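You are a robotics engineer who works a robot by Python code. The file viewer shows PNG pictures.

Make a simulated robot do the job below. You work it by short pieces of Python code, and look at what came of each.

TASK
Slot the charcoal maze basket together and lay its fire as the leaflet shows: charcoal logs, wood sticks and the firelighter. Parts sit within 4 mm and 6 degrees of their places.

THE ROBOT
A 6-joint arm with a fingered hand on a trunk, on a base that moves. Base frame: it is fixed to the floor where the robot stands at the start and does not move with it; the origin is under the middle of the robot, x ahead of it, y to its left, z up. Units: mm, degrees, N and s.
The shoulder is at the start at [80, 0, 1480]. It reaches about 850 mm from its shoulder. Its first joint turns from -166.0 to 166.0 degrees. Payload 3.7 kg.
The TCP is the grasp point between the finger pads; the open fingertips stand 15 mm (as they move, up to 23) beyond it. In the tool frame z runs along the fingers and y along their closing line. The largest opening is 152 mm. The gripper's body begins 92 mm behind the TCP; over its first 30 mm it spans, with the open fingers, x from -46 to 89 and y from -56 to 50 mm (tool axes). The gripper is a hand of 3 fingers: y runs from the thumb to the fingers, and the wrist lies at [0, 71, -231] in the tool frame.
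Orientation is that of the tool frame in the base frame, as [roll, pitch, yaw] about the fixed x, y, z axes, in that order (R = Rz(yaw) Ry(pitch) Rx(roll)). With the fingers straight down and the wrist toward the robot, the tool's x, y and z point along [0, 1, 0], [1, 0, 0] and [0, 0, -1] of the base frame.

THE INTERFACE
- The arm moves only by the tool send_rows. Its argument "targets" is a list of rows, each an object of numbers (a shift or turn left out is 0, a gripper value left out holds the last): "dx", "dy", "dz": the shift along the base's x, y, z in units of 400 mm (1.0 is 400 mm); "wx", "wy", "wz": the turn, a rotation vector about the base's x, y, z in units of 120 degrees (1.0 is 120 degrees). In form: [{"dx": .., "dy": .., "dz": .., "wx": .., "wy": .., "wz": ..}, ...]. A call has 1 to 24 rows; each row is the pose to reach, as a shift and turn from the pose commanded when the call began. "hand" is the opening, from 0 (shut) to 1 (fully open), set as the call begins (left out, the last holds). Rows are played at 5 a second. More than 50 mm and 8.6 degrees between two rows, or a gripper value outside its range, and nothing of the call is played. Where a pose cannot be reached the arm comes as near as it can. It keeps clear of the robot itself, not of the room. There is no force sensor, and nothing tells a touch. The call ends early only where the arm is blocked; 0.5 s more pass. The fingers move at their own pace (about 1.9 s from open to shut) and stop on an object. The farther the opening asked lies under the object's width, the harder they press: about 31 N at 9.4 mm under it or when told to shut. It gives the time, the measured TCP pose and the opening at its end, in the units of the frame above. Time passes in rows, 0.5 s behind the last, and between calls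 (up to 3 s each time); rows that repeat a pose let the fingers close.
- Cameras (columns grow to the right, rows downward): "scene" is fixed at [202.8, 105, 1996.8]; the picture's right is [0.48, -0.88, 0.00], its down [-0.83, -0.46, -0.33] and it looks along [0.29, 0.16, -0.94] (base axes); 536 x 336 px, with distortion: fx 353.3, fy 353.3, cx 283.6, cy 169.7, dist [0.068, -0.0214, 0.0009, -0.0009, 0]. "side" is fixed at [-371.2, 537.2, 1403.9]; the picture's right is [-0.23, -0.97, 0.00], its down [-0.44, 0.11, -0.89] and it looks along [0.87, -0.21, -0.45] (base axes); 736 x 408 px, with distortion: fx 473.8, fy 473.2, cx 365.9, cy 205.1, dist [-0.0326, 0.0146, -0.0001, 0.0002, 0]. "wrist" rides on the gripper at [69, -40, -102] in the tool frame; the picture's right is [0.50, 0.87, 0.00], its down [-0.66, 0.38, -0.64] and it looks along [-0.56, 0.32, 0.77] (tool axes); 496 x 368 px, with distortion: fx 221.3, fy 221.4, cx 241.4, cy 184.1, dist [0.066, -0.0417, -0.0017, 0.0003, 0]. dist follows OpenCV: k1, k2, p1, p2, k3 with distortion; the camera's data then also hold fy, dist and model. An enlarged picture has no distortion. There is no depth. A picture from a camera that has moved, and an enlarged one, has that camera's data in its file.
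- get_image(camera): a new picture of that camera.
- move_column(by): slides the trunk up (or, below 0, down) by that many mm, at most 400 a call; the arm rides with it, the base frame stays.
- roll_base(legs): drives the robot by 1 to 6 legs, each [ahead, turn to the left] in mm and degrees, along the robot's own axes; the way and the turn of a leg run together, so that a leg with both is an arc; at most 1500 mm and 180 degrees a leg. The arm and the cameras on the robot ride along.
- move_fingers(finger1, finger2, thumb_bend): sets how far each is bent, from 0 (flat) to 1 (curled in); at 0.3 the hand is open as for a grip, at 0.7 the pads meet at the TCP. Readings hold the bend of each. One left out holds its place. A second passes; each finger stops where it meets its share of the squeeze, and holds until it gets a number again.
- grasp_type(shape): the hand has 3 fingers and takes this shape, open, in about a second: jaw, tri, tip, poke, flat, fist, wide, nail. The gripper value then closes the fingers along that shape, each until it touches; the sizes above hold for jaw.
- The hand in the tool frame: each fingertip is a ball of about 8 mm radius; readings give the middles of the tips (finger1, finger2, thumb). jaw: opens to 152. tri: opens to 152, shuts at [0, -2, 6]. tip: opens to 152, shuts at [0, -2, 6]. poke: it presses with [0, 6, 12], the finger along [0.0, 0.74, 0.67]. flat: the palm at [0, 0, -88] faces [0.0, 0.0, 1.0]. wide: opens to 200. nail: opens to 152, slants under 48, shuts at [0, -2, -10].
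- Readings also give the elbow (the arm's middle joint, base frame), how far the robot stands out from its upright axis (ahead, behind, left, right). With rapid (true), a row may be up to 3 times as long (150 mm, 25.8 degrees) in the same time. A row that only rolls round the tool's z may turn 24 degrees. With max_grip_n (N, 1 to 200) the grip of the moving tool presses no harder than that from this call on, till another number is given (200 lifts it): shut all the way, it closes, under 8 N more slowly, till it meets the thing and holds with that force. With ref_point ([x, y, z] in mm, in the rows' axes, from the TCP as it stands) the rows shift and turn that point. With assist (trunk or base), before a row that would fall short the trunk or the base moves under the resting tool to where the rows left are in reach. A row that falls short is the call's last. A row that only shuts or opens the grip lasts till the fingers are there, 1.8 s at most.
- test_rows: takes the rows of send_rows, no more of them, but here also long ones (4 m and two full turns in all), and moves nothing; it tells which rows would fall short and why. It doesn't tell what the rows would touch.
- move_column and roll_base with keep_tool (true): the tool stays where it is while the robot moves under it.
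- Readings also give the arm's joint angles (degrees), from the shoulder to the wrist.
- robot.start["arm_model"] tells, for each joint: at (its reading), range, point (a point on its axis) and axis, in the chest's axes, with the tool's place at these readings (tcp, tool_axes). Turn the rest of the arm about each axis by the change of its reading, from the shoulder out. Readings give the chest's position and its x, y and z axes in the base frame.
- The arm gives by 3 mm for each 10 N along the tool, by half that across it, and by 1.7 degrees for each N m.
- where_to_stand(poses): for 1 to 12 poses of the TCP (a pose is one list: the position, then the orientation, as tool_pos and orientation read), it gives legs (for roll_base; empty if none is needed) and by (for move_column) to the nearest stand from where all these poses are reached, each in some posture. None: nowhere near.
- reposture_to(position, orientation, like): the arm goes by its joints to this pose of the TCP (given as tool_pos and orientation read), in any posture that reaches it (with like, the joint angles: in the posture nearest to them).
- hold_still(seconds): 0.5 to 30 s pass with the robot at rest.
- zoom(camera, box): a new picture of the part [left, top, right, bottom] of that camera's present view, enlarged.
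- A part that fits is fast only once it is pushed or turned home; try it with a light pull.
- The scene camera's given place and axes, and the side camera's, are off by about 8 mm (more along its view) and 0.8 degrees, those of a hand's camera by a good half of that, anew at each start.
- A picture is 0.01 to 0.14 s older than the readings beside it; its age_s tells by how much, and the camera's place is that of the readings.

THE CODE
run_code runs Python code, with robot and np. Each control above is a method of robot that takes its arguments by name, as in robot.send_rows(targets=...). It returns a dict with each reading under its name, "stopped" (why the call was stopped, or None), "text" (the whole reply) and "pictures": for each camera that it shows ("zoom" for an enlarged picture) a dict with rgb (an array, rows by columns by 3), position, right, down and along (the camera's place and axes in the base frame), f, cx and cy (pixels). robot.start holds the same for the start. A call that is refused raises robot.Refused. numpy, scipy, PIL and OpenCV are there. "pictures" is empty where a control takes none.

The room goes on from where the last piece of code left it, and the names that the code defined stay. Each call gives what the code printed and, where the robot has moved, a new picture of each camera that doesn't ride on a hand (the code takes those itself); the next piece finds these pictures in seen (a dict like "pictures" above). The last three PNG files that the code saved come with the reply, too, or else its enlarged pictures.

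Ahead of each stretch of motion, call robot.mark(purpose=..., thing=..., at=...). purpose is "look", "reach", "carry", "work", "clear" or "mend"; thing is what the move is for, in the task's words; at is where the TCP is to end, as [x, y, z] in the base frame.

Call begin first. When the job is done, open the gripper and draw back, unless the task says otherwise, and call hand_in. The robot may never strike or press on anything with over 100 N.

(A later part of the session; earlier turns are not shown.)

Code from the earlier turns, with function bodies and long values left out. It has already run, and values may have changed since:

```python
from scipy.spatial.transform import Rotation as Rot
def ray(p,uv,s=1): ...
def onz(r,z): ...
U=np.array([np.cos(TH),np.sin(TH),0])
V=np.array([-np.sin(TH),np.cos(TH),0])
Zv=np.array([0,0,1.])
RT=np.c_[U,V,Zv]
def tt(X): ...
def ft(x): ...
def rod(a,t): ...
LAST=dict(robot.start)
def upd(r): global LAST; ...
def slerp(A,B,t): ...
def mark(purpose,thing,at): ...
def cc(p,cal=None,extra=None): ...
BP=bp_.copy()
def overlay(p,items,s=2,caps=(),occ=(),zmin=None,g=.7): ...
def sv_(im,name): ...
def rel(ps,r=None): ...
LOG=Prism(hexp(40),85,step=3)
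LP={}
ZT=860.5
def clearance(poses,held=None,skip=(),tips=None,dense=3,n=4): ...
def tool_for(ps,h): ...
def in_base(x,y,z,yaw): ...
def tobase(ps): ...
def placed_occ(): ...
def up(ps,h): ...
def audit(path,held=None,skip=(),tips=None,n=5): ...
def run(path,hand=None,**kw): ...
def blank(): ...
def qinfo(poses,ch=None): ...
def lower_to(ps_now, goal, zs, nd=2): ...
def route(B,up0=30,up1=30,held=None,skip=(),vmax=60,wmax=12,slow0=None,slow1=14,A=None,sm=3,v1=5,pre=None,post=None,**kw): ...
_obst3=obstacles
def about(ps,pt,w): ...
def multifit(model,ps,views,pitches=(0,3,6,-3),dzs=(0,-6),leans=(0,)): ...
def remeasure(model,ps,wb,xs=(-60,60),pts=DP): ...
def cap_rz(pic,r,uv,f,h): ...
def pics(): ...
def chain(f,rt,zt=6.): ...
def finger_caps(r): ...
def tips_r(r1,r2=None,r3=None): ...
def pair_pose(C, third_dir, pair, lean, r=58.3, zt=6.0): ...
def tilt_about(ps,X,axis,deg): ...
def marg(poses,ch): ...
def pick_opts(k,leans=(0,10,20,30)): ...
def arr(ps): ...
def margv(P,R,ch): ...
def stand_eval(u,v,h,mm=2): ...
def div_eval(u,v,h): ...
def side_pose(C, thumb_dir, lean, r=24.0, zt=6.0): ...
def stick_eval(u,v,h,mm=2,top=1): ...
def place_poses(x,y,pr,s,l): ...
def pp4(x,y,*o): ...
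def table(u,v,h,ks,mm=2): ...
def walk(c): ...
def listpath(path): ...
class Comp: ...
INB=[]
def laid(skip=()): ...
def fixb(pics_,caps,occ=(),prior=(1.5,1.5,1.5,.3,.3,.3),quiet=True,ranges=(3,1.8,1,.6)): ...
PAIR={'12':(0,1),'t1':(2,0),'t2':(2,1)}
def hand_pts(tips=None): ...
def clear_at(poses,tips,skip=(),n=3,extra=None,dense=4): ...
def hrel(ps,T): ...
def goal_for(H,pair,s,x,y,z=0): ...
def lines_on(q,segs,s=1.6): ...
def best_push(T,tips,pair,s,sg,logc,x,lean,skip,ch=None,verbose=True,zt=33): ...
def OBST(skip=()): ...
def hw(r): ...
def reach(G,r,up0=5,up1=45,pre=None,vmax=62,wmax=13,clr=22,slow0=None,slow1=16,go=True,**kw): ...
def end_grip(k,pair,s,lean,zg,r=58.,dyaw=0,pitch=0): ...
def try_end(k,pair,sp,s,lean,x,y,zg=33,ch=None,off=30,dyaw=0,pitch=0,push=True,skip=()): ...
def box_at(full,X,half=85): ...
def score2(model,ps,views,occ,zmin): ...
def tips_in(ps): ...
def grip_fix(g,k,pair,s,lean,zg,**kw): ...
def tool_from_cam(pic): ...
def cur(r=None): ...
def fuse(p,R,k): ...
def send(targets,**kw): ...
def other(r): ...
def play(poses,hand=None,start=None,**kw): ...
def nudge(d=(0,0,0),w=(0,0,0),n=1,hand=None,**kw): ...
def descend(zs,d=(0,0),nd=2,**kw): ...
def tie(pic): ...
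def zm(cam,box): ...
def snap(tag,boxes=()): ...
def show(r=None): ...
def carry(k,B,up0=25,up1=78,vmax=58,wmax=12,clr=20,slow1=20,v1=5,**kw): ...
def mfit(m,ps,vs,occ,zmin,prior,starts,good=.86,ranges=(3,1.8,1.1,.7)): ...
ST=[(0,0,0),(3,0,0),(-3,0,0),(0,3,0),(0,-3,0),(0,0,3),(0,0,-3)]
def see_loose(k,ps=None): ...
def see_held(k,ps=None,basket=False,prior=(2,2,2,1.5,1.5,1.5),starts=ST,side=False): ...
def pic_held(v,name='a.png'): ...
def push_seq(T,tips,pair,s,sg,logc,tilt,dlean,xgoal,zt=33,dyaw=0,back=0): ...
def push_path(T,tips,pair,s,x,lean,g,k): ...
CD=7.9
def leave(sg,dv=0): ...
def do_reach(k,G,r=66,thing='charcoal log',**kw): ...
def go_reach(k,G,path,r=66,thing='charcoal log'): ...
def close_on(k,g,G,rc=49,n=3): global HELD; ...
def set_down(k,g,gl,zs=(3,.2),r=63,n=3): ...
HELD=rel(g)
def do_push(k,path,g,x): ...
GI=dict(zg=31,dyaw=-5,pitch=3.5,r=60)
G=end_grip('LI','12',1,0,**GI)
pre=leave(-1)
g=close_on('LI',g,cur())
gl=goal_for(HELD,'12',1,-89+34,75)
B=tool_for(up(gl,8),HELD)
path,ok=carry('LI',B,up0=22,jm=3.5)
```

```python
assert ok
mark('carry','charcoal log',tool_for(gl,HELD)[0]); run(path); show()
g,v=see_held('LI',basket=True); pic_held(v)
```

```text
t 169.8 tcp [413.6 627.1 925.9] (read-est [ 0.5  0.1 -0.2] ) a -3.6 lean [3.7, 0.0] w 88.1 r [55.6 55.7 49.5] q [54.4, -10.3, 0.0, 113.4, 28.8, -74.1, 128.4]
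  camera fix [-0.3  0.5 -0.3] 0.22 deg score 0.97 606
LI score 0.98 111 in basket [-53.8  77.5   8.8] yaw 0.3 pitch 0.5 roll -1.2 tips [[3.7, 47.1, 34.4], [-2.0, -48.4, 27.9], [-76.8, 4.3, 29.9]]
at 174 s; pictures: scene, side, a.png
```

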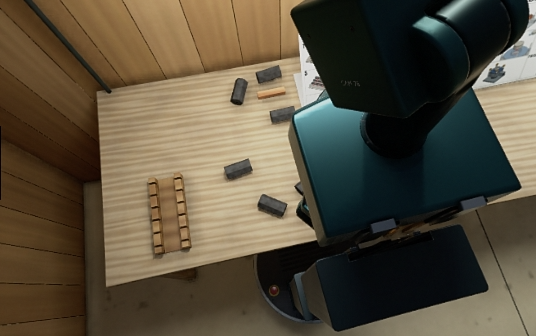

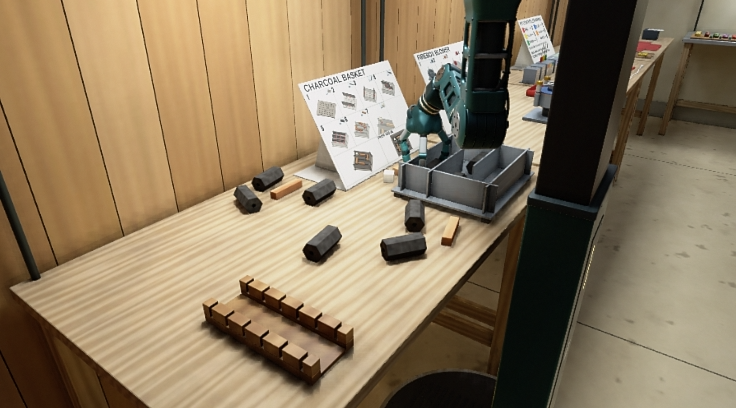

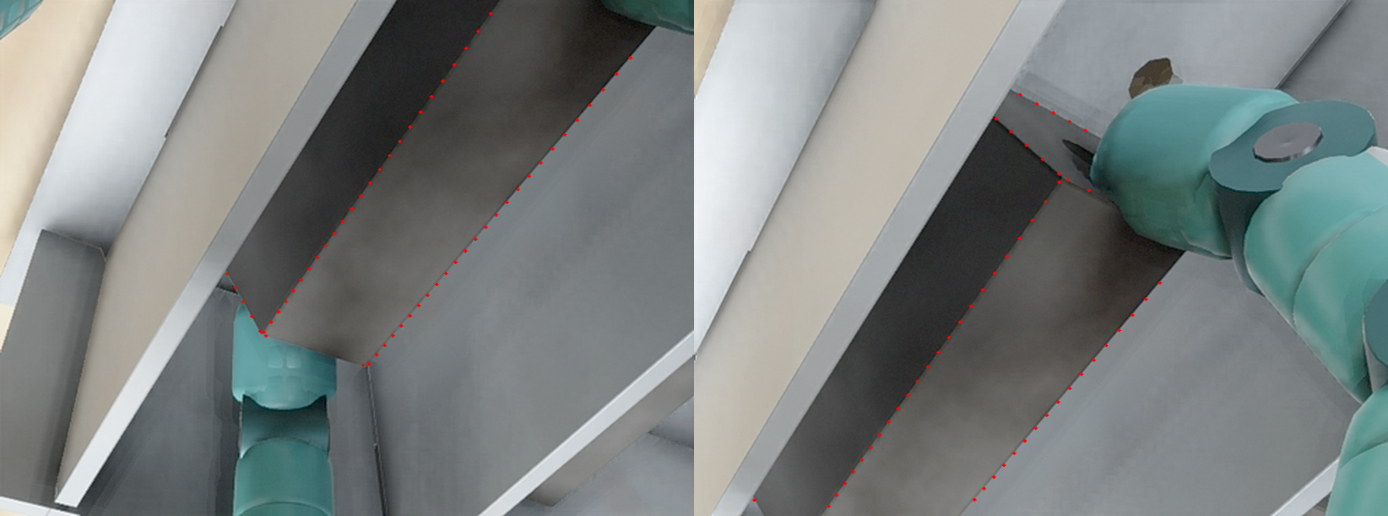

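```python
def push_seq(T,tips,pair,s,sg,logc,tilt,dlean,xgoal,zt=33,dyaw=0,back=0):
    W=[T[0]+T[1]@np.array(tips[i]) for i in PAIR[pair]]; i=int(np.argmin([sg*w@U for w in W])); X=W[i]; t=np.array(tips[PAIR[pair][i]])
    d=W[1-i]-X; d/=np.linalg.norm(d); Q=Rot.from_rotvec(np.cross(d,sg*U)).as_matrix()
    X1=X+V*((logc-X)@V)+Zv*(BP[2]+zt-X[2])-sg*U*back; R1=rod(Zv,np.radians(dyaw))@rod(np.cross(sg*U,Zv),np.radians(tilt))@rod(U,np.radians(s*dlean))@Q@T[1]
    seq=[]
    for f in(.18,.45,.74,1): R=slerp(T[1],R1,f); seq.append((X+(X1-X)*f-R@t,R))
    X2=X1+U*((in_base(xgoal-sg*(42.5+CD),0,0,0)[0]-X1)@U)
    return seq,(X2-R1@t,R1)
CD=7.6
HELD=rel(g); g=set_down('LI',g,goal_for(HELD,'12',1,-55,75.4),zs=(4,.2))
path=push_path(cur(),LAST['fingertips'],'12',1,-89,0,g,'LI')
```

```text
t 181.0 tcp [412.1 626.2 916.4] (read-est [-0.1 -1.2 -0.6] ) a -3.7 lean [3.2, -1.0] w 107.7 r [62.7 63.2 63.2] q [53.6, -9.9, 0.0, 111.5, 27.4, -73.3, 129.2]
  camera fix [-0.  -0.1  0.5] 0.30 deg score 0.99 556
LI score 0.90 114 in basket [-54.7  73.1   0.2] yaw -0.1 pitch -0.1 roll -0.0 tips [[5.2, 53.0, 34.8], [-0.7, -55.4, 27.2], [-92.4, 4.5, 29.5]]
    push (28, 5, 0, np.float64(10.8), [(5.9, 'left', 'f2', 3.0), (16.5, 'drear', 'f1', 2.0), (26.0, 'back', 'f2', 0.0)])
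    [(-16.3, 'LI', 'f1', 7.5), (5.9, 'left', 'f2', 8.5), (15.9, 'drear', 'f1', 0.0)] every row is in reach
at 181 s; pictures: scene, side, a.png
```

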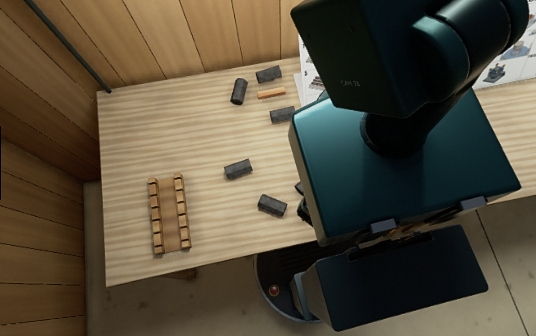

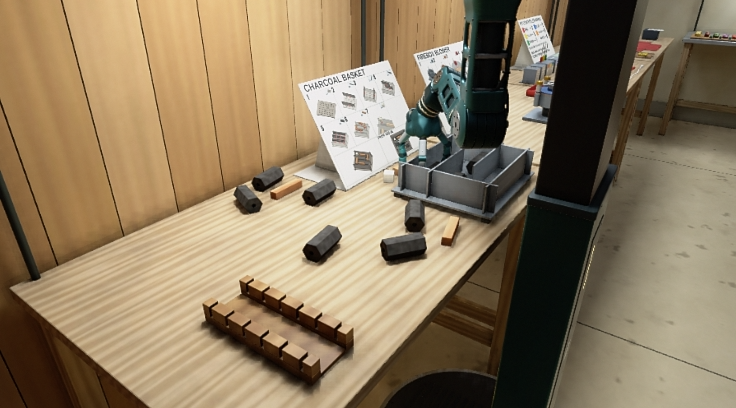

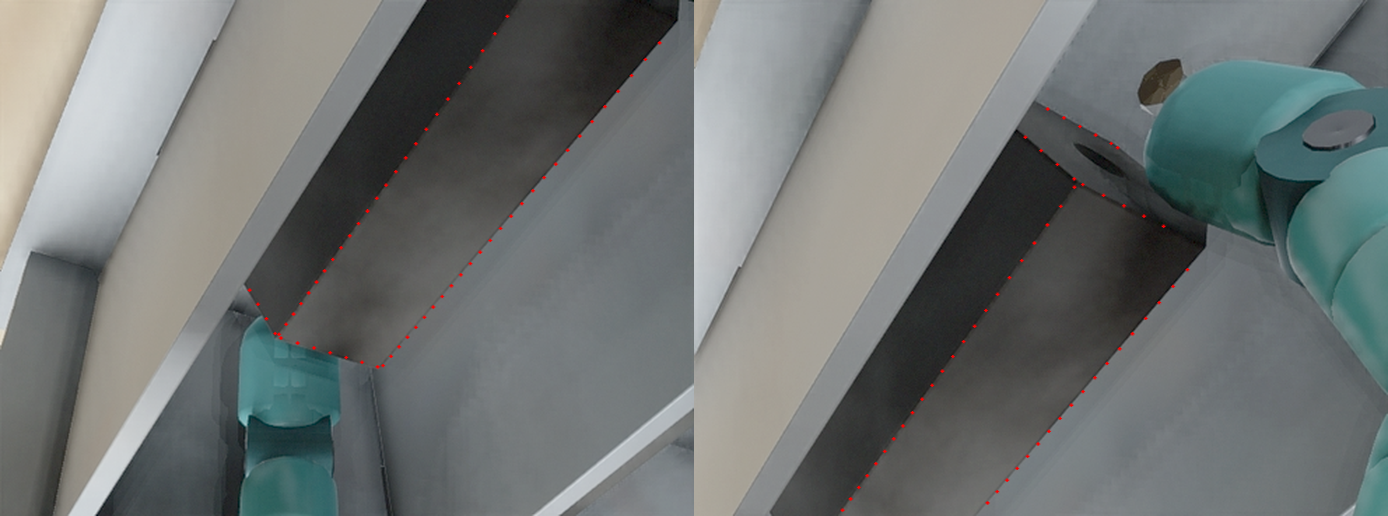

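```python
g=do_push('LI',path,g,-89)
# the leaflet as a thin board plus its prop, for the reach behind its left edge
z3=zm('side',[220,30,460,200]); q=cc(z3)
for nm,uv in(('sheet back left',(412,558)),('prop foot back',(492,526)),('prop foot front',(577,548)),('board foot left',(613,616))): print(nm,tt(onz(ray(q,uv,1.6),ZT+1)).round())
Rl=RT@rod(np.array([1.,0,0]),np.radians(-29.5)); c=ft([474,846,994])
for nm,uv in(('board top left',(429,210)),('board top right',(772,120))):
    o,d=ray(q,uv,1.6); X=o+d*((c-o)@Rl[:,1])/(d@Rl[:,1]); print(nm,tt(X).round())
for l in(28,32,36):
    G=end_grip('LA','12',1,l,35.5,r=59); H=hrel(LP['LA'],G); T=tool_for(goal_for(H,'12',1,0,1,13),H)
    print(l,qinfo([G,up(G,50)]),'cam',tt(G[0]+G[1]@np.array([69,-40,-112.])).round(),clear_at([G],tips_r(64.5),skip=['LA','leaflet'],n=4),'\n   ',qinfo([T,up(T,70)]),clear_at([T],tips_r(62),skip=['LA'],n=4))
```

```text
t 183.2 tcp [383.5 627.7 945.8] (read-est [-0.5 -0.4 -0.1] ) a -0.6 lean [-27.3, 3.9] w 108.0 r [63.1 63.2 63.2] q [67.3, 2.3, 0.0, 97.8, 51.2, -97.7, 135.0]
  camera fix [ 0.4  0.4 -0. ] 0.16 deg score 0.98 644
LI score 0.80 142 in basket [-89.3  72.6   0.2] yaw -0.4 pitch -0.1 roll -0.0 tips [[-0.1, 50.3, 32.6], [-0.7, -45.7, 83.6], [-95.5, 5.4, 63.7]]
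sheet back left [263. 962. 862.]
prop foot back [346. 953. 862.]
prop foot front [349. 872. 862.]
board foot left [267. 777. 862.]
board top left [ 261.  920. 1125.]
board top right [ 689.  918. 1122.]
Traceback (most recent call last):
  File "code138", line 10, in <module>
    print(l,qinfo([G,up(G,50)]),'cam',tt(G[0]+G[1]@np.array([69,-40,-112.])).round(),clear_at([G],tips_r(64.5),skip=['LA','leaflet'],n=4),'\n   ',qinfo([T,up(T,70)]),clear_at([T],tips_r(62),skip=['LA'],n=4))
                                                                                     ~~~~~~~~^^^^^^^^^^^^^^^^^^^^^^^^^^^^^^^^^^^^^^^^^^^^
  File "code112", line 11, in clear_at
    o=obstacles(skip); o.update(extra or {}); Pt,Rr=hand_pts(tips); best={}
  File "code75", line 4, in obstacles
    o=_obst3(skip); c,R,h=o['leaflet']; o['leaflet']=(c+R[:,1]*120,R,h+np.array([0,120,0.])); return o
                          ~^^^^^^^^^^^
KeyError: 'leaflet'
at 183 s; pictures: scene, side, a.png
```

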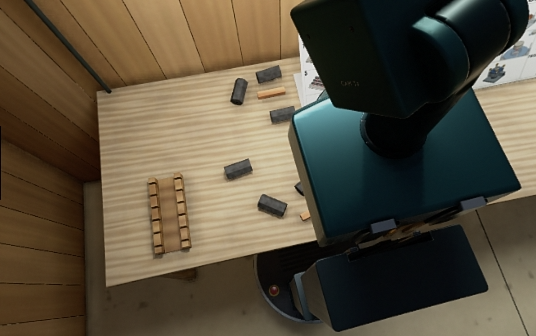

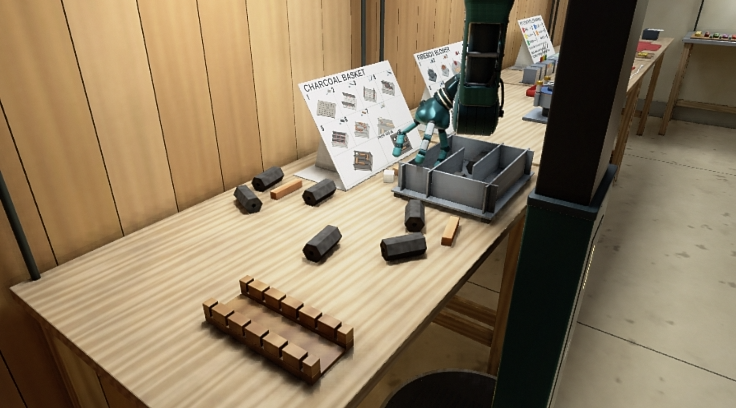

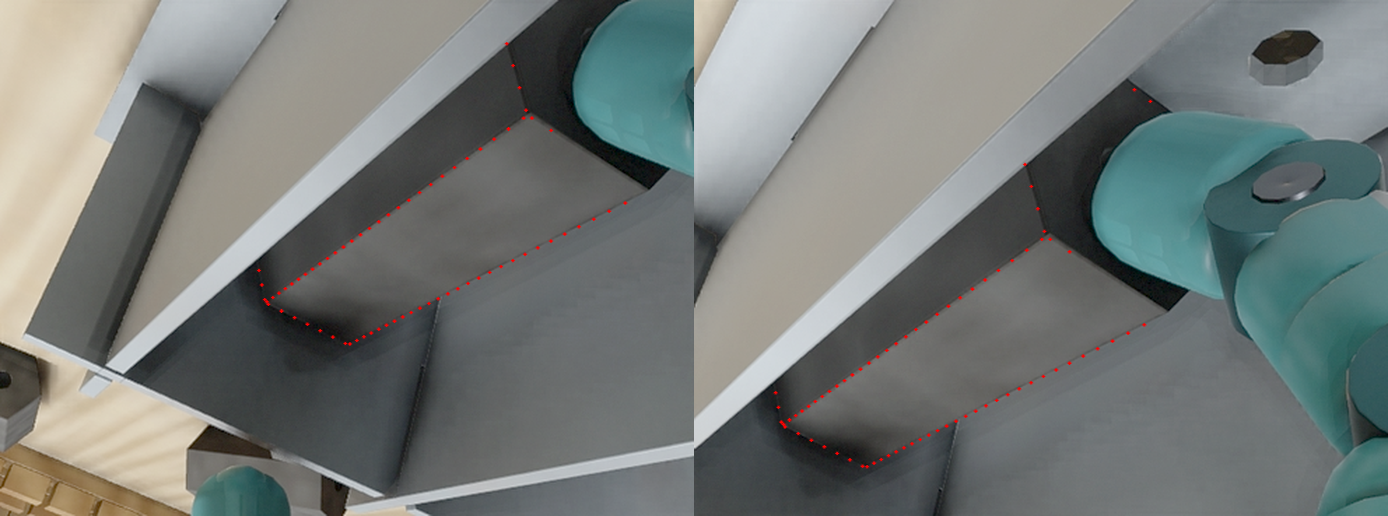

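```python
def obstacles(skip=()):
    o=_obst3([k for k in skip if k!='leaflet']); c,R,h=o['leaflet']
    o['leaflet']=(c+R[:,1]*14+U*1,R,h+np.array([-1,14,0.])); o['prop']=(c+R[:,1]*120,R,h+np.array([-55,120,0.]))
    return {k:v for k,v in o.items() if k not in skip}
for l in(28,32,36):
    G=end_grip('LA','12',1,l,35.5,r=59); H=hrel(LP['LA'],G); T=tool_for(goal_for(H,'12',1,0,1,13),H)
    print(l,qinfo([G,up(G,50)]),'cam',tt(G[0]+G[1]@np.array([69,-40,-112.])).round(),clear_at([G,up(G,40)],tips_r(64.5),skip=['LA'],n=4),'\n   ',qinfo([T,up(T,70)]),clear_at([T],tips_r(62),skip=['LA'],n=4))
G=end_grip('LA','12',1,31,35.5,r=59); pre=leave(-1); path=do_reach('LA',G,r=65,pre=pre,up0=20,up1=36,clr=30); listpath(path)
print([clear_at([x],tips_r(65),skip=['table'],n=1)[0][:3] for x in path])
```

```text
28 m  6.6 J2  19.7 J6  -24.3 J7  151.9 D 564 cam [ 238.  984. 1033.] [(5.0, 'wall', 'th', 1.0), (13.3, 'LB', 'f2', 0.0), (25.2, 'table', 'f1', 0.0), (26.1, 'leaflet', 'body', 0.0)] 
    m 10.9 J2  -5.9 J6 -104.1 J7   92.0 D 441 [(-1.3, 'LF', 'f1', 0.0), (-1.1, 'LD', 'f2', 0.0), (7.1, 'dfront', 'f1', 0.0), (25.6, 'back', 'th', 0.0)]
32 m 10.8 J2  17.5 J6  -19.4 J7  134.1 D 562 cam [ 240.  974. 1033.] [(8.2, 'wall', 'th', 0.0), (13.2, 'LB', 'f2', 0.0), (21.0, 'leaflet', 'body', 1.0), (25.0, 'table', 'f1', 0.0)] 
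    m 10.1 J2  -5.4 J6 -104.9 J7   89.5 D 451 [(-1.4, 'LF', 'f1', 0.0), (-1.3, 'LD', 'f2', 0.0), (4.5, 'dfront', 'f1', 0.0), (26.9, 'drear', 'f2', 0.0)]
36 m 18.4 J2  15.5 J6  -14.4 J7   91.5 D 562 cam [ 241.  965. 1032.] [(11.9, 'wall', 'th', 0.0), (13.2, 'LB', 'f2', 0.0), (13.4, 'leaflet', 'body', 1.0), (24.8, 'table', 'f1', 0.0)] 
    m  9.3 J2  -4.8 J6 -105.7 J7   87.1 D 462 [(-1.5, 'LF', 'f1', 0.0), (-1.4, 'LD', 'f2', 0.0), (1.9, 'dfront', 'f1', 0.0), (26.8, 'drear', 'f2', 0.0)]
14 rows; margin/jump [10.7, 14.3] J2min -8.5 max lean 31 | every row is in reach
    [(3.1, 'hand', 'LI', 0), (6.0, 'hand', 'LA', 13), (7.0, 'hand', 'wall', 13), (12.8, 'hand', 'left', 0), (12.9, 'hand', 'LB', 13)]
[388. 628. 963.] -1 29 [  67.    3.  100.   51. -100.  138.]
[388. 628. 996.] -1 29 [  67.    4.  107.   53. -104.  143.]
[ 347.  637. 1020.] 5 26 [  63.   -1.  118.   54. -104.  146.]
[ 298.  670. 1024.] 13 24 [ 52.  -5. 123.  54. -97. 145.]
[ 253.  706. 1019.] 18 24 [ 39.  -7. 123.  51. -87. 145.]
[ 206.  742. 1018.] 20 24 [ 26.  -9. 123.  46. -75. 148.]
[ 164.  783. 1017.] 22 24 [ 13.  -6. 120.  38. -64. 153.]
[ 132.  831. 1009.] 22 25 [  3.  -1. 112.  31. -55. 156.]
[112. 885. 995.] 21 25 [ -2.   6. 100.  25. -46. 158.]
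[119. 939. 976.] 17 27 [ -3.  12.  86.  22. -34. 159.]
[149. 977. 959.] 11 29 [ -2.  17.  74.  20. -23. 159.]
[167. 990. 944.] 8 31 [ -0.  19.  67.  22. -16. 157.]
[168. 990. 929.] 8 31 [ -0.  20.  62.  29. -12. 150.]
[168. 990. 916.] 8 31 [ -0.  20.  58.  38.  -9. 140.]
[(8.2, 'LI', 'f1'), (26.4, 'drear', 'f1'), (34.6, 'back', 'f1'), (34.5, 'back', 'f1'), (48.3, 'left', 'f1'), (79.3, 'leaflet', 'th'), (55.8, 'leaflet', 'f1'), (42.2, 'leaflet', 'body'), (45.4, 'leaflet', 'body'), (42.2, 'leaflet', 'body'), (20.4, 'wall', 'th'), (7.4, 'wall', 'th'), (7.0, 'wall', 'th'), (6.0, 'LA', 'f2')]
at 183 s; pictures: scene, side
```

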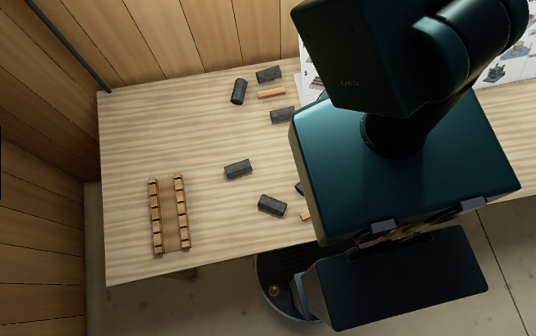

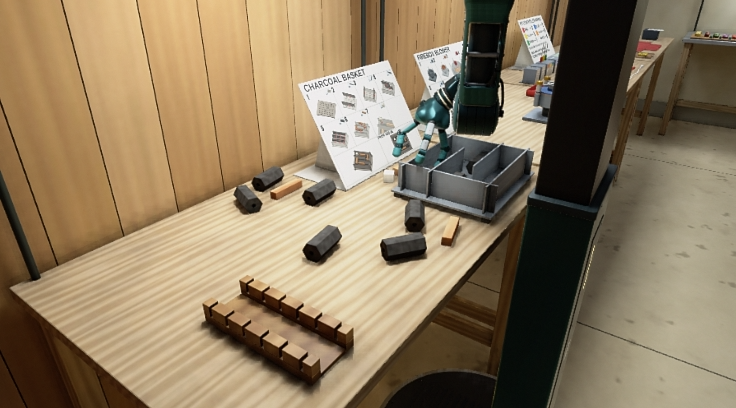

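```python
z1=zm('scene',[40,50,220,200]); z2=zm('side',[0,150,330,330]); z4=zm('scene',[170,20,300,110])
def groove(q,uv,s):
    o,d=ray(cc(q),uv,s); return tt(o)[:2],tt(d)[:2]/np.linalg.norm(d[:2])
A_=[groove(z1,uv,2) for uv in[(516,161),(689,130),(859,99),(1027,69)]]; B_=[groove(z2,uv,1.6) for uv in[(211,417),(447,315),(642,228),(804,155),(941,85),(1062,44)]]
for o1,d1 in A_:
    row=[]
    for o2,d2 in B_:
        t=np.linalg.solve(np.c_[d1,-d2],o2-o1); X=o1+d1*t[0]
        if 1000<X[1]<1150: row.append(X.round(1))
    print(row)
print([tt(onz(ray(cc(z1),uv,2),ZT)).round(1) for uv in[(516,161),(1027,69)]],[tt(onz(ray(cc(z2),uv,1.6),ZT)).round(1) for uv in[(211,417),(804,155)]]); blank()
```

```text
[array([-343.6, 1063.2])]
[array([-199.1, 1063.1])]
[array([ -53.9, 1061.1])]
[array([  91.5, 1060.5])]
[array([-333.7, 1042.8,  860.5]), array([  90.6, 1037.1,  860.5])] [array([-349.6, 1043.8,  860.5]), array([  75.6, 1039.5,  860.5])]
at 183 s; pictures: a.png
```

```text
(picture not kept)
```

```python
_obstacles_prev=obstacles
def obstacles(skip=()):
    o=_obstacles_prev(skip)
    if 'wall' in o: o['wall']=(ft([140,1095,1200]),RT,np.array([1500,35,600.]))
    return o
TIPA=tips_r(66,66,49)
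G=end_grip('LA','12',1,27,35,r=59)
def reach(G,r,up0=5,up1=45,pre=None,vmax=62,wmax=13,clr=22,slow0=None,slow1=16,tips=None,**kw):
    tips=tips or tips_r(r)
    path=route(G,up0=up0,up1=up1,pre=pre,vmax=vmax,wmax=wmax,slow0=slow0,slow1=slow1,tips=tips,ob=OBST(),clr=clr,**kw)
    ok=audit(path,tips=tips); return path,ok
pre=leave(-1); path,ok=reach(G,66,pre=pre,up0=20,up1=36,clr=30,tips=TIPA); listpath(path)
print([clear_at([x],TIPA,skip=['table'],n=1)[0][:3] for x in path]); print(clear_at([cur()],TIPA))
if ok:
    mark('reach','charcoal log',G[0])
    r=upd(robot.move_fingers(finger1=0.395,finger2=0.395,thumb_bend=0.48)); show(); print(LAST['bend'])
```

```text
14 rows; margin/jump [6.7, 14.7] J2min -9.3 max lean 29 | every row is in reach
    [(3.8, 'hand', 'LI', 0), (6.8, 'hand', 'LA', 13), (12.2, 'hand', 'LB', 13), (12.9, 'hand', 'wall', 13), (13.2, 'hand', 'left', 0)]
[388. 628. 963.] -1 29 [  67.    3.  100.   51. -100.  138.]
[389. 628. 996.] 0 29 [  67.    4.  106.   53. -104.  143.]
[ 351.  638. 1023.] 7 25 [  63.    0.  118.   55. -106.  145.]
[ 303.  670. 1021.] 15 23 [ 52.  -5. 122.  54. -98. 143.]
[ 257.  705. 1021.] 18 23 [ 40.  -8. 125.  51. -86. 144.]
[ 211.  741. 1022.] 19 22 [ 25.  -9. 125.  43. -74. 149.]
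[ 170.  782. 1018.] 19 22 [ 11.  -7. 121.  33. -64. 156.]
[ 138.  829. 1006.] 19 22 [  1.  -1. 113.  24. -55. 161.]
[119. 882. 991.] 18 23 [ -4.   5. 101.  17. -46. 164.]
[125. 936. 972.] 14 24 [ -4.  13.  86.  14. -36. 165.]
[152. 976. 957.] 10 26 [ -2.  18.  74.  14. -26. 165.]
[167. 991. 941.] 8 27 [ -1.  21.  65.  16. -20. 163.]
[168. 992. 926.] 8 27 [ -0.  22.  61.  19. -16. 159.]
[168. 992. 914.] 8 27 [ -0.  23.  57.  24. -13. 154.]
[(8.6, 'LI', 'f1'), (25.5, 'drear', 'f1'), (35.5, 'back', 'f1'), (33.7, 'back', 'f1'), (47.7, 'left', 'f1'), (81.0, 'leaflet', 'th'), (56.1, 'leaflet', 'f1'), (43.0, 'leaflet', 'body'), (43.0, 'leaflet', 'body'), (38.7, 'leaflet', 'body'), (27.0, 'LA', 'f1'), (13.4, 'wall', 'th'), (7.7, 'LA', 'f1'), (6.8, 'LA', 'f2')]
[(2.3, 'LI', 'f1', 0.0), (7.5, 'left', 'f2', 0.0), (16.5, 'drear', 'f1', 0.0)]
t 184.0 tcp [383.8 628.2 945.7] (read-est [-0.9 -0.6 -0.1] ) a -0.7 lean [-27.2, 3.9] w 87.6 r [67.6 66.6 50.8] q [67.3, 2.3, 0.0, 97.7, 51.2, -97.7, 135.0]
[0.39, 0.39, 0.47]
at 184 s; pictures: scene, side
```

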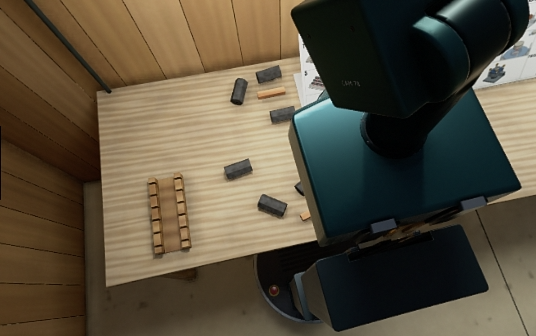

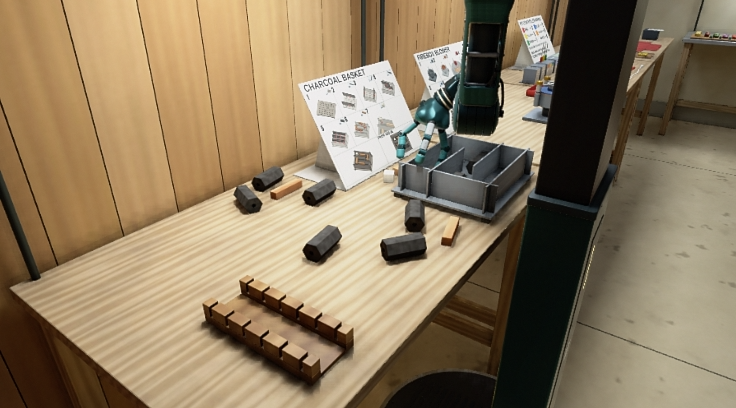

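```python
run([pre[0]]+path[:2]); show()
rr=np.hypot(*np.array(LAST['fingertips'])[:,:2].T)
if rr[2]<53 and rr[:2].min()>64.5:
    path,ok=reach(G,66,up0=8,up1=36,clr=30,tips=TIPA); assert ok
    print([clear_at([x],TIPA,skip=['table'],n=1)[0][:3] for x in path])
    run(path); show()
    g,v,zs,caps=see_loose('LA'); sv_(overlay(v['full'],[(LOG,g)],caps=caps),'a.png')
```

```text
t 185.1 tcp [388.5 628.1 996. ] (read-est [-1.3 -2.   1.3] ) a -0.4 lean [-27.1, 3.9] w 87.6 r [67.6 66.6 49.4] q [67.8, 3.9, 0.0, 106.9, 53.0, -105.0, 143.0]
13 rows; margin/jump [5.0, 15.3] J2min -5.6 max lean 28 | every row is in reach
    [(6.8, 'hand', 'LA', 12), (12.2, 'hand', 'LB', 12), (12.9, 'hand', 'wall', 12), (24.4, 'hand', 'table', 12), (26.4, 'hand', 'leaflet', 12)]
[(33.2, 'back', 'f1'), (39.5, 'back', 'f1'), (53.3, 'back', 'f1'), (64.5, 'left', 'f1'), (76.7, 'leaflet', 'th'), (65.3, 'leaflet', 'f1'), (44.4, 'leaflet', 'body'), (42.5, 'leaflet', 'body'), (41.0, 'leaflet', 'body'), (29.0, 'LA', 'f1'), (13.4, 'wall', 'th'), (7.8, 'LA', 'f1'), (6.8, 'LA', 'f2')]
t 188.2 tcp [166.8 990.5 914.2] (read-est [-1.3 -1.7  0.1] ) a 8.1 lean [-3.8, 25.8] w 87.6 r [67.6 66.6 49.4] q [-0.3, 21.9, 0.0, 58.0, 25.7, -14.3, 152.9]
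LA seen at [0.6 0.3 0.2] dyaw -0.3 score 0.74 253 tips [[5.7, 55.7, 32.0], [4.9, -60.1, 33.6], [-68.8, -2.5, 70.9]]
at 188 s; pictures: scene, side, a.png
```

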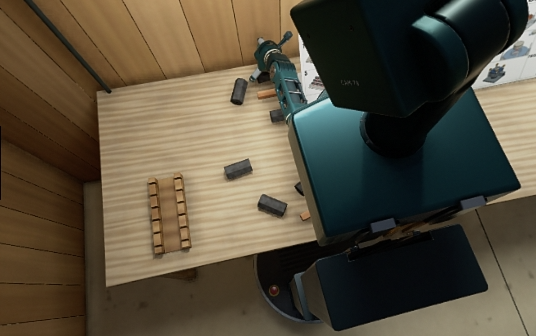

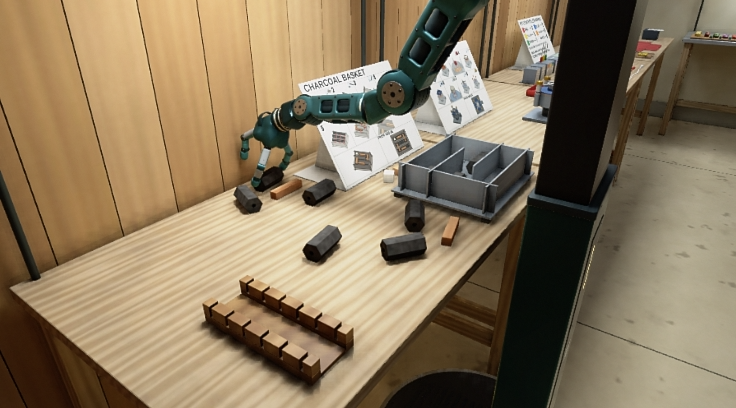

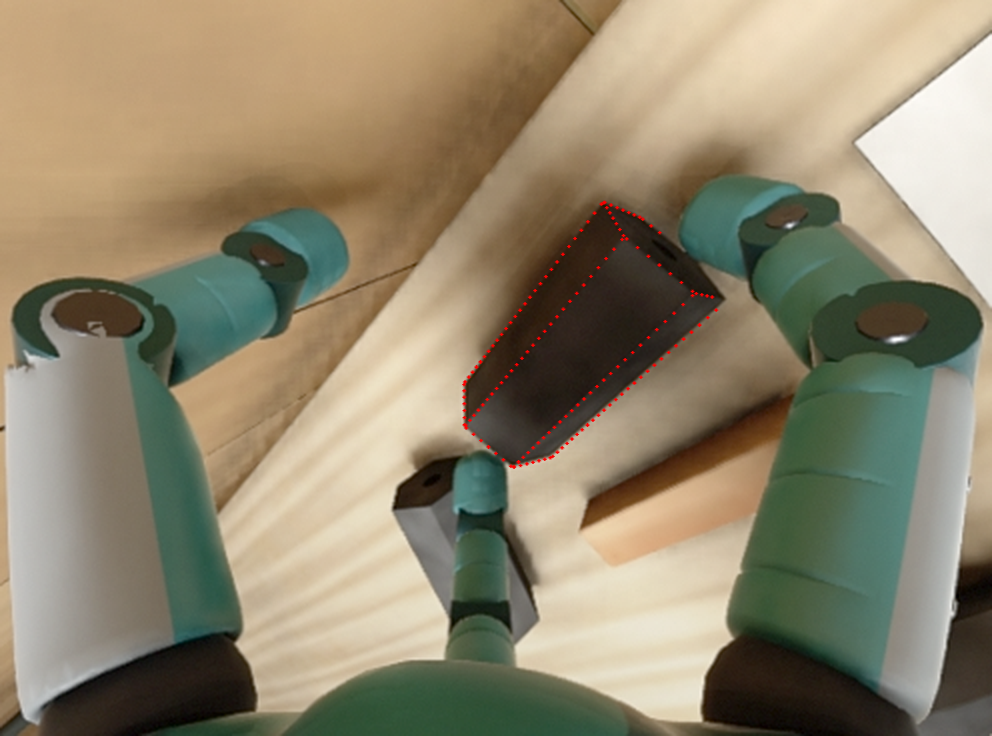

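```python
g=close_on('LA',g,grip_fix(g,'LA','12',1,27,35,r=59))
gl=goal_for(HELD,'12',1,0,1); B=tool_for(up(gl,24),HELD)
path,ok=carry('LA',B,up0=30,up1=62,clr=28); listpath(path)
```

```text
t 189.2 tcp [168.3 991.8 914.3] (read-est [ 0.1 -1.2 -0.5] ) a 7.7 lean [-3.5, 25.8] w 77.0 r [55.9 54.2 32. ] q [-0.5, 22.2, 0.0, 57.4, 22.8, -13.9, 155.5]
LA seen at [1.  2.4 0.5] dyaw -0.5 score 0.70 224 tips [[0.6, 47.2, 35.0], [-0.2, -48.1, 36.1], [-51.5, -0.6, 65.3]]
16 rows; margin/jump [5.1, 16.2] J2min -18.0 max lean 28 | every row is in reach
    [(3.9, 'part', 'LD', 15), (3.9, 'part', 'LF', 15), (6.4, 'part', 'table', 0), (10.1, 'hand', 'LF', 15), (10.8, 'part', 'drear', 14), (11.0, 'hand', 'LD', 15)]
    tilt 2
[168. 992. 933.] 8 27 [ -0.  21.  63.  17. -18. 161.]
[153. 982. 962.] 10 27 [ -2.  19.  73.  13. -27. 165.]
[131. 951. 997.] 14 26 [ -5.  14.  89.  10. -38. 167.]
[ 131.  901. 1023.] 16 26 [ -5.   7. 104.  10. -46. 167.]
[ 151.  850. 1034.] 15 27 [ -1.  -2. 117.  15. -49. 164.]
[ 181.  802. 1037.] 14 28 [  6. -10. 125.  23. -50. 158.]
[ 221.  763. 1036.] 12 28 [ 18. -16. 130.  33. -53. 148.]
[ 269.  732. 1031.] 11 27 [ 33. -18. 131.  44. -61. 135.]
[ 316.  701. 1031.] 10 26 [ 49. -17. 130.  54. -73. 126.]
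[ 359.  664. 1033.] 9 26 [ 65. -15. 129.  61. -85. 119.]
[ 397.  623. 1032.] 6 27 [ 79. -12. 126.  66. -94. 115.]
[ 435.  581. 1026.] 3 27 [  91.   -9.  122.   69. -100.  111.]
[ 464.  548. 1013.] 0 26 [  98.   -5.  116.   70. -104.  106.]
[465. 546. 990.] 0 26 [  98.   -6.  111.   69. -102.  101.]
[465. 546. 971.] 0 26 [  98.   -6.  107.   68. -101.   97.]
[465. 546. 957.] 0 26 [  98.   -6.  104.   67. -100.   94.]
at 189 s; pictures: scene, side, a.png
```

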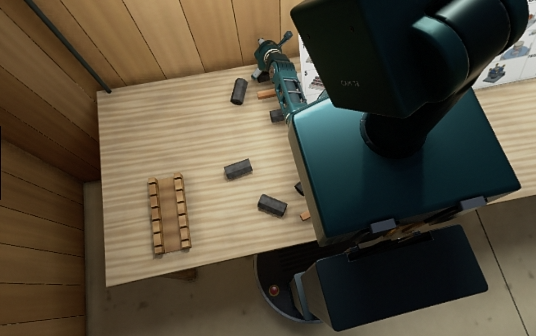

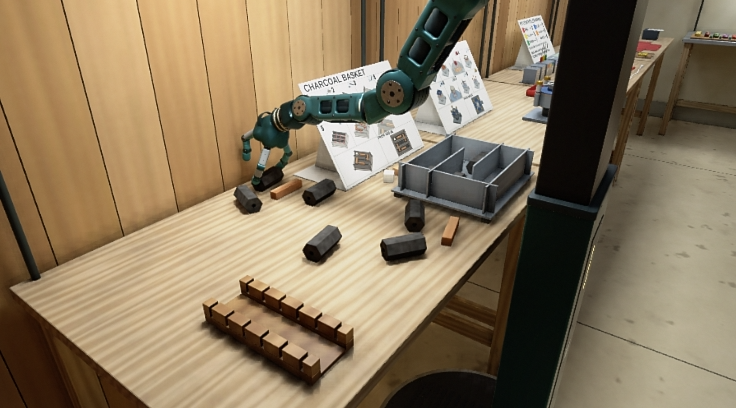

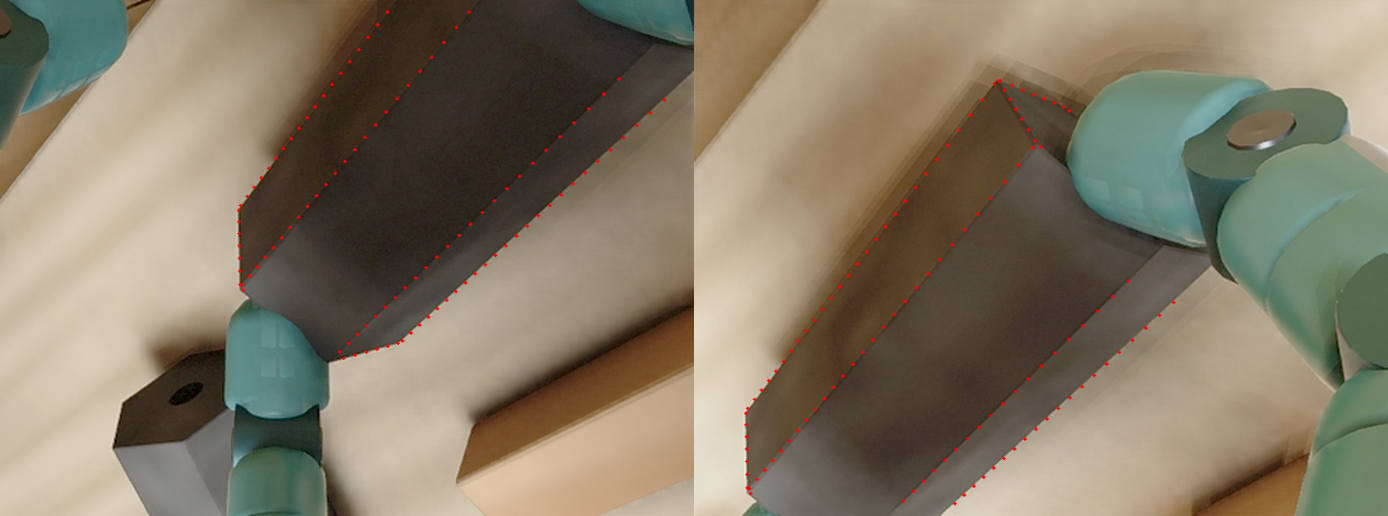

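```python
B=tool_for(up(gl,45),HELD)
path,ok=carry('LA',B,up0=30,up1=42,clr=30); assert ok
cl=[x for x in clearance(path,(LOG,HELD),['LA'],n=30) if x[2] in('leaflet','wall','prop','LB','S2','LC')]; print(cl)
assert min(x[0] for x in cl if x[2]=='leaflet')>20
mark('carry','charcoal log',tool_for(up(gl,14),HELD)[0]); run(path); show()
g,v=see_held('LA',basket=True); pic_held(v); sv_(overlay(v['full'],[(LOG,g)],caps=v['caps'],occ=v['occ']),'b.png')
```

```text
16 rows; margin/jump [5.3, 15.6] J2min -17.9 max lean 28 | every row is in reach
    [(6.1, 'part', 'table', 0), (6.3, 'part', 'LF', 15), (6.4, 'part', 'LD', 15), (10.8, 'part', 'drear', 15), (13.1, 'part', 'dfront', 15), (22.3, 'hand', 'wall', 0)]
    tilt 2
[(22.3, 'hand', 'wall', 0), (22.9, 'hand', 'LB', 0), (25.3, 'part', 'LB', 2), (26.3, 'hand', 'leaflet', 0), (37.1, 'part', 'S2', 0), (43.2, 'part', 'leaflet', 6), (49.3, 'hand', 'S2', 0), (49.4, 'hand', 'prop', 0), (62.1, 'part', 'wall', 0)]
t 193.0 tcp [465.5 546.7 978.2] (read-est [0.5 0.3 0.1] ) a 0.3 lean [0.1, 25.5] w 87.1 r [55.9 54.2 49. ] q [98.5, -5.9, 0.0, 108.7, 68.2, -101.6, 98.9]
  camera fix [ 0.5  0.5 -0.3] 0.22 deg score 0.93 1069
LA score 0.99 226 in basket [ 0.7  3.  44.5] yaw 0.2 pitch 0.3 roll -1.0 tips [[1.2, 47.7, 34.5], [-0.2, -47.6, 36.5], [-68.5, -0.3, 68.7]]
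at 193 s; pictures: scene, side, a.png, b.png
```

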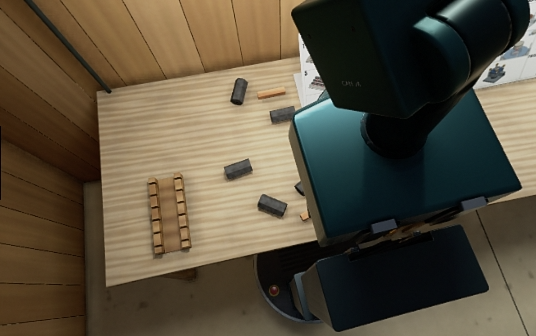

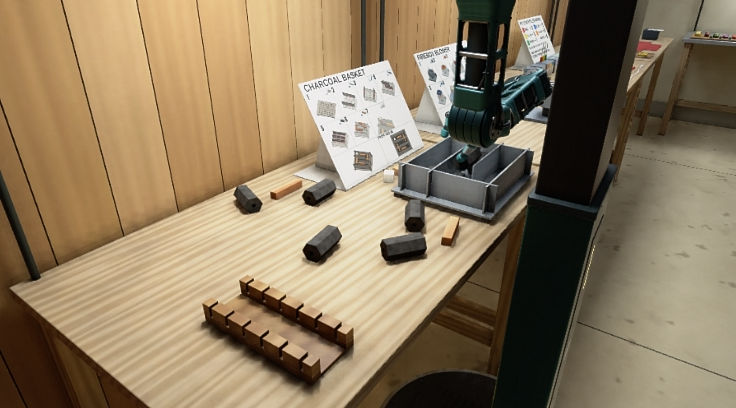

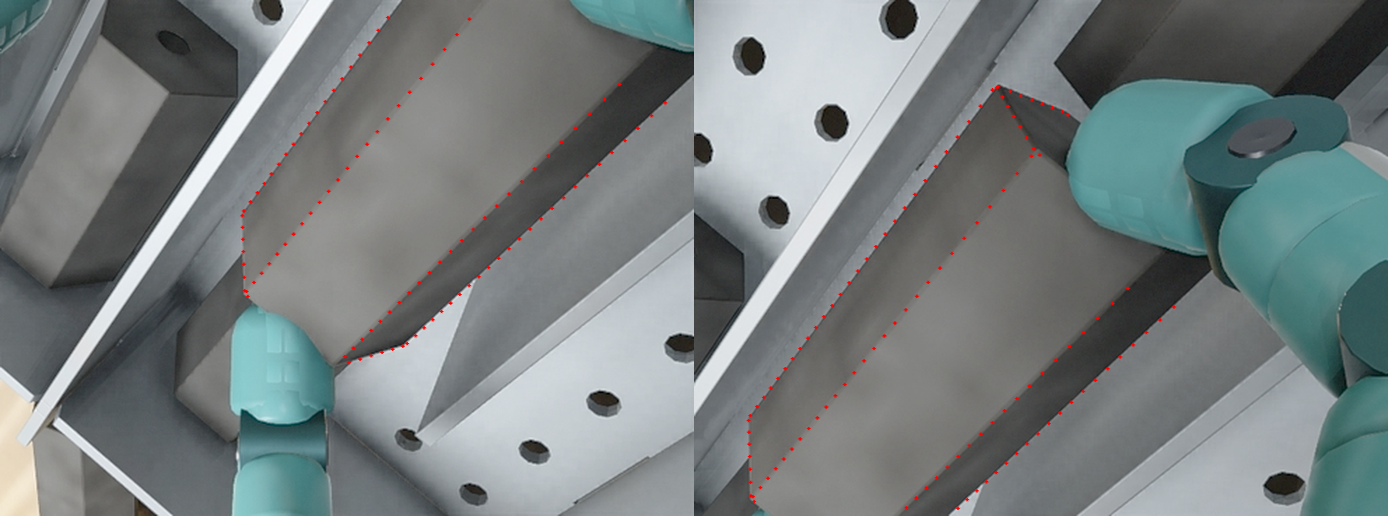

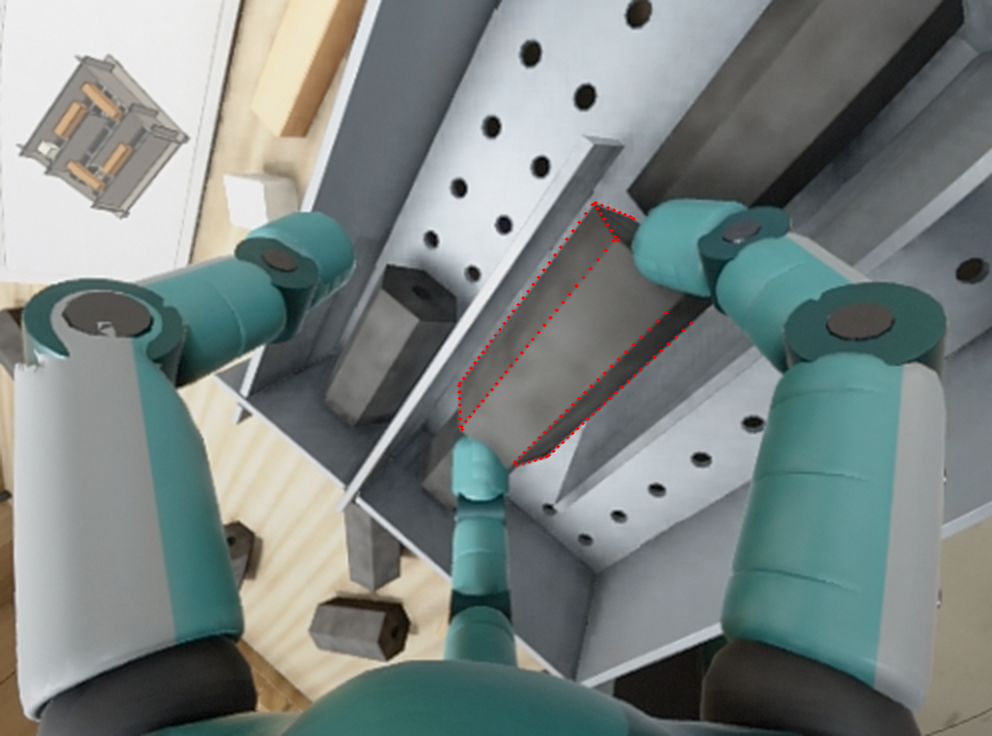

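```python
def set_middle(k,g,pair,s,y,lat=2.4):
    global HELD
    HELD=rel(g); gl=goal_for(HELD,pair,s,0,y+s*lat); zt=min(tips_in(g)[i][2] for i in PAIR[pair]); z=50-zt; z0=tobase(g)[0][2]
    print('  release height',round(z,1),clear_at([tool_for(up(gl,z),HELD)],tips_r(61),skip=[k],n=4))
    lower_to(g,gl,[z0-3,z+(z0-z)*.5,z+3,z],nd=1); p,R=cur()
    play([(p+Zv*.1*(i+1),R) for i in range(3)],hand=hw(61.5)); show()
    if k not in INB: INB.append(k)
    gl=goal_for(HELD,pair,s,0,y); LP[k]=gl; g,v=see_held(k,gl,basket=True,prior=(3,3,.2,.1,.1,2),starts=ST[:5]); LP[k]=g; pic_held(v)
    sv_(overlay(v['full'],laid(),caps=v['caps'],occ=placed_occ()),'b.png'); return g
g=set_middle('LA',g,'12',1,0)
```

```text
release height 15.5 [(0.3, 'LF', 'f1', 0.0), (0.9, 'LD', 'f2', 0.0), (8.9, 'dfront', 'f1', 0.0), (24.0, 'back', 'th', 0.0)]
t 198.8 tcp [466.1 547.7 948.7] (read-est [ 0.1 -0.8  0.8] ) a -0.0 lean [-0.2, 24.8] w 106.3 r [61.7 61.4 62.7] q [97.6, -5.9, 0.0, 103.1, 66.2, -98.8, 94.0]
  camera fix [1.  0.5 0.3] 0.20 deg score 0.96 937
LA score 0.98 240 in basket [ 1.1  1.3 -0. ] yaw 0.3 pitch -0.1 roll -0.1 tips [[2.1, 52.9, 50.0], [1.6, -53.2, 49.5], [-82.5, -0.5, 90.9]]
at 199 s; pictures: scene, side, a.png, b.png
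```

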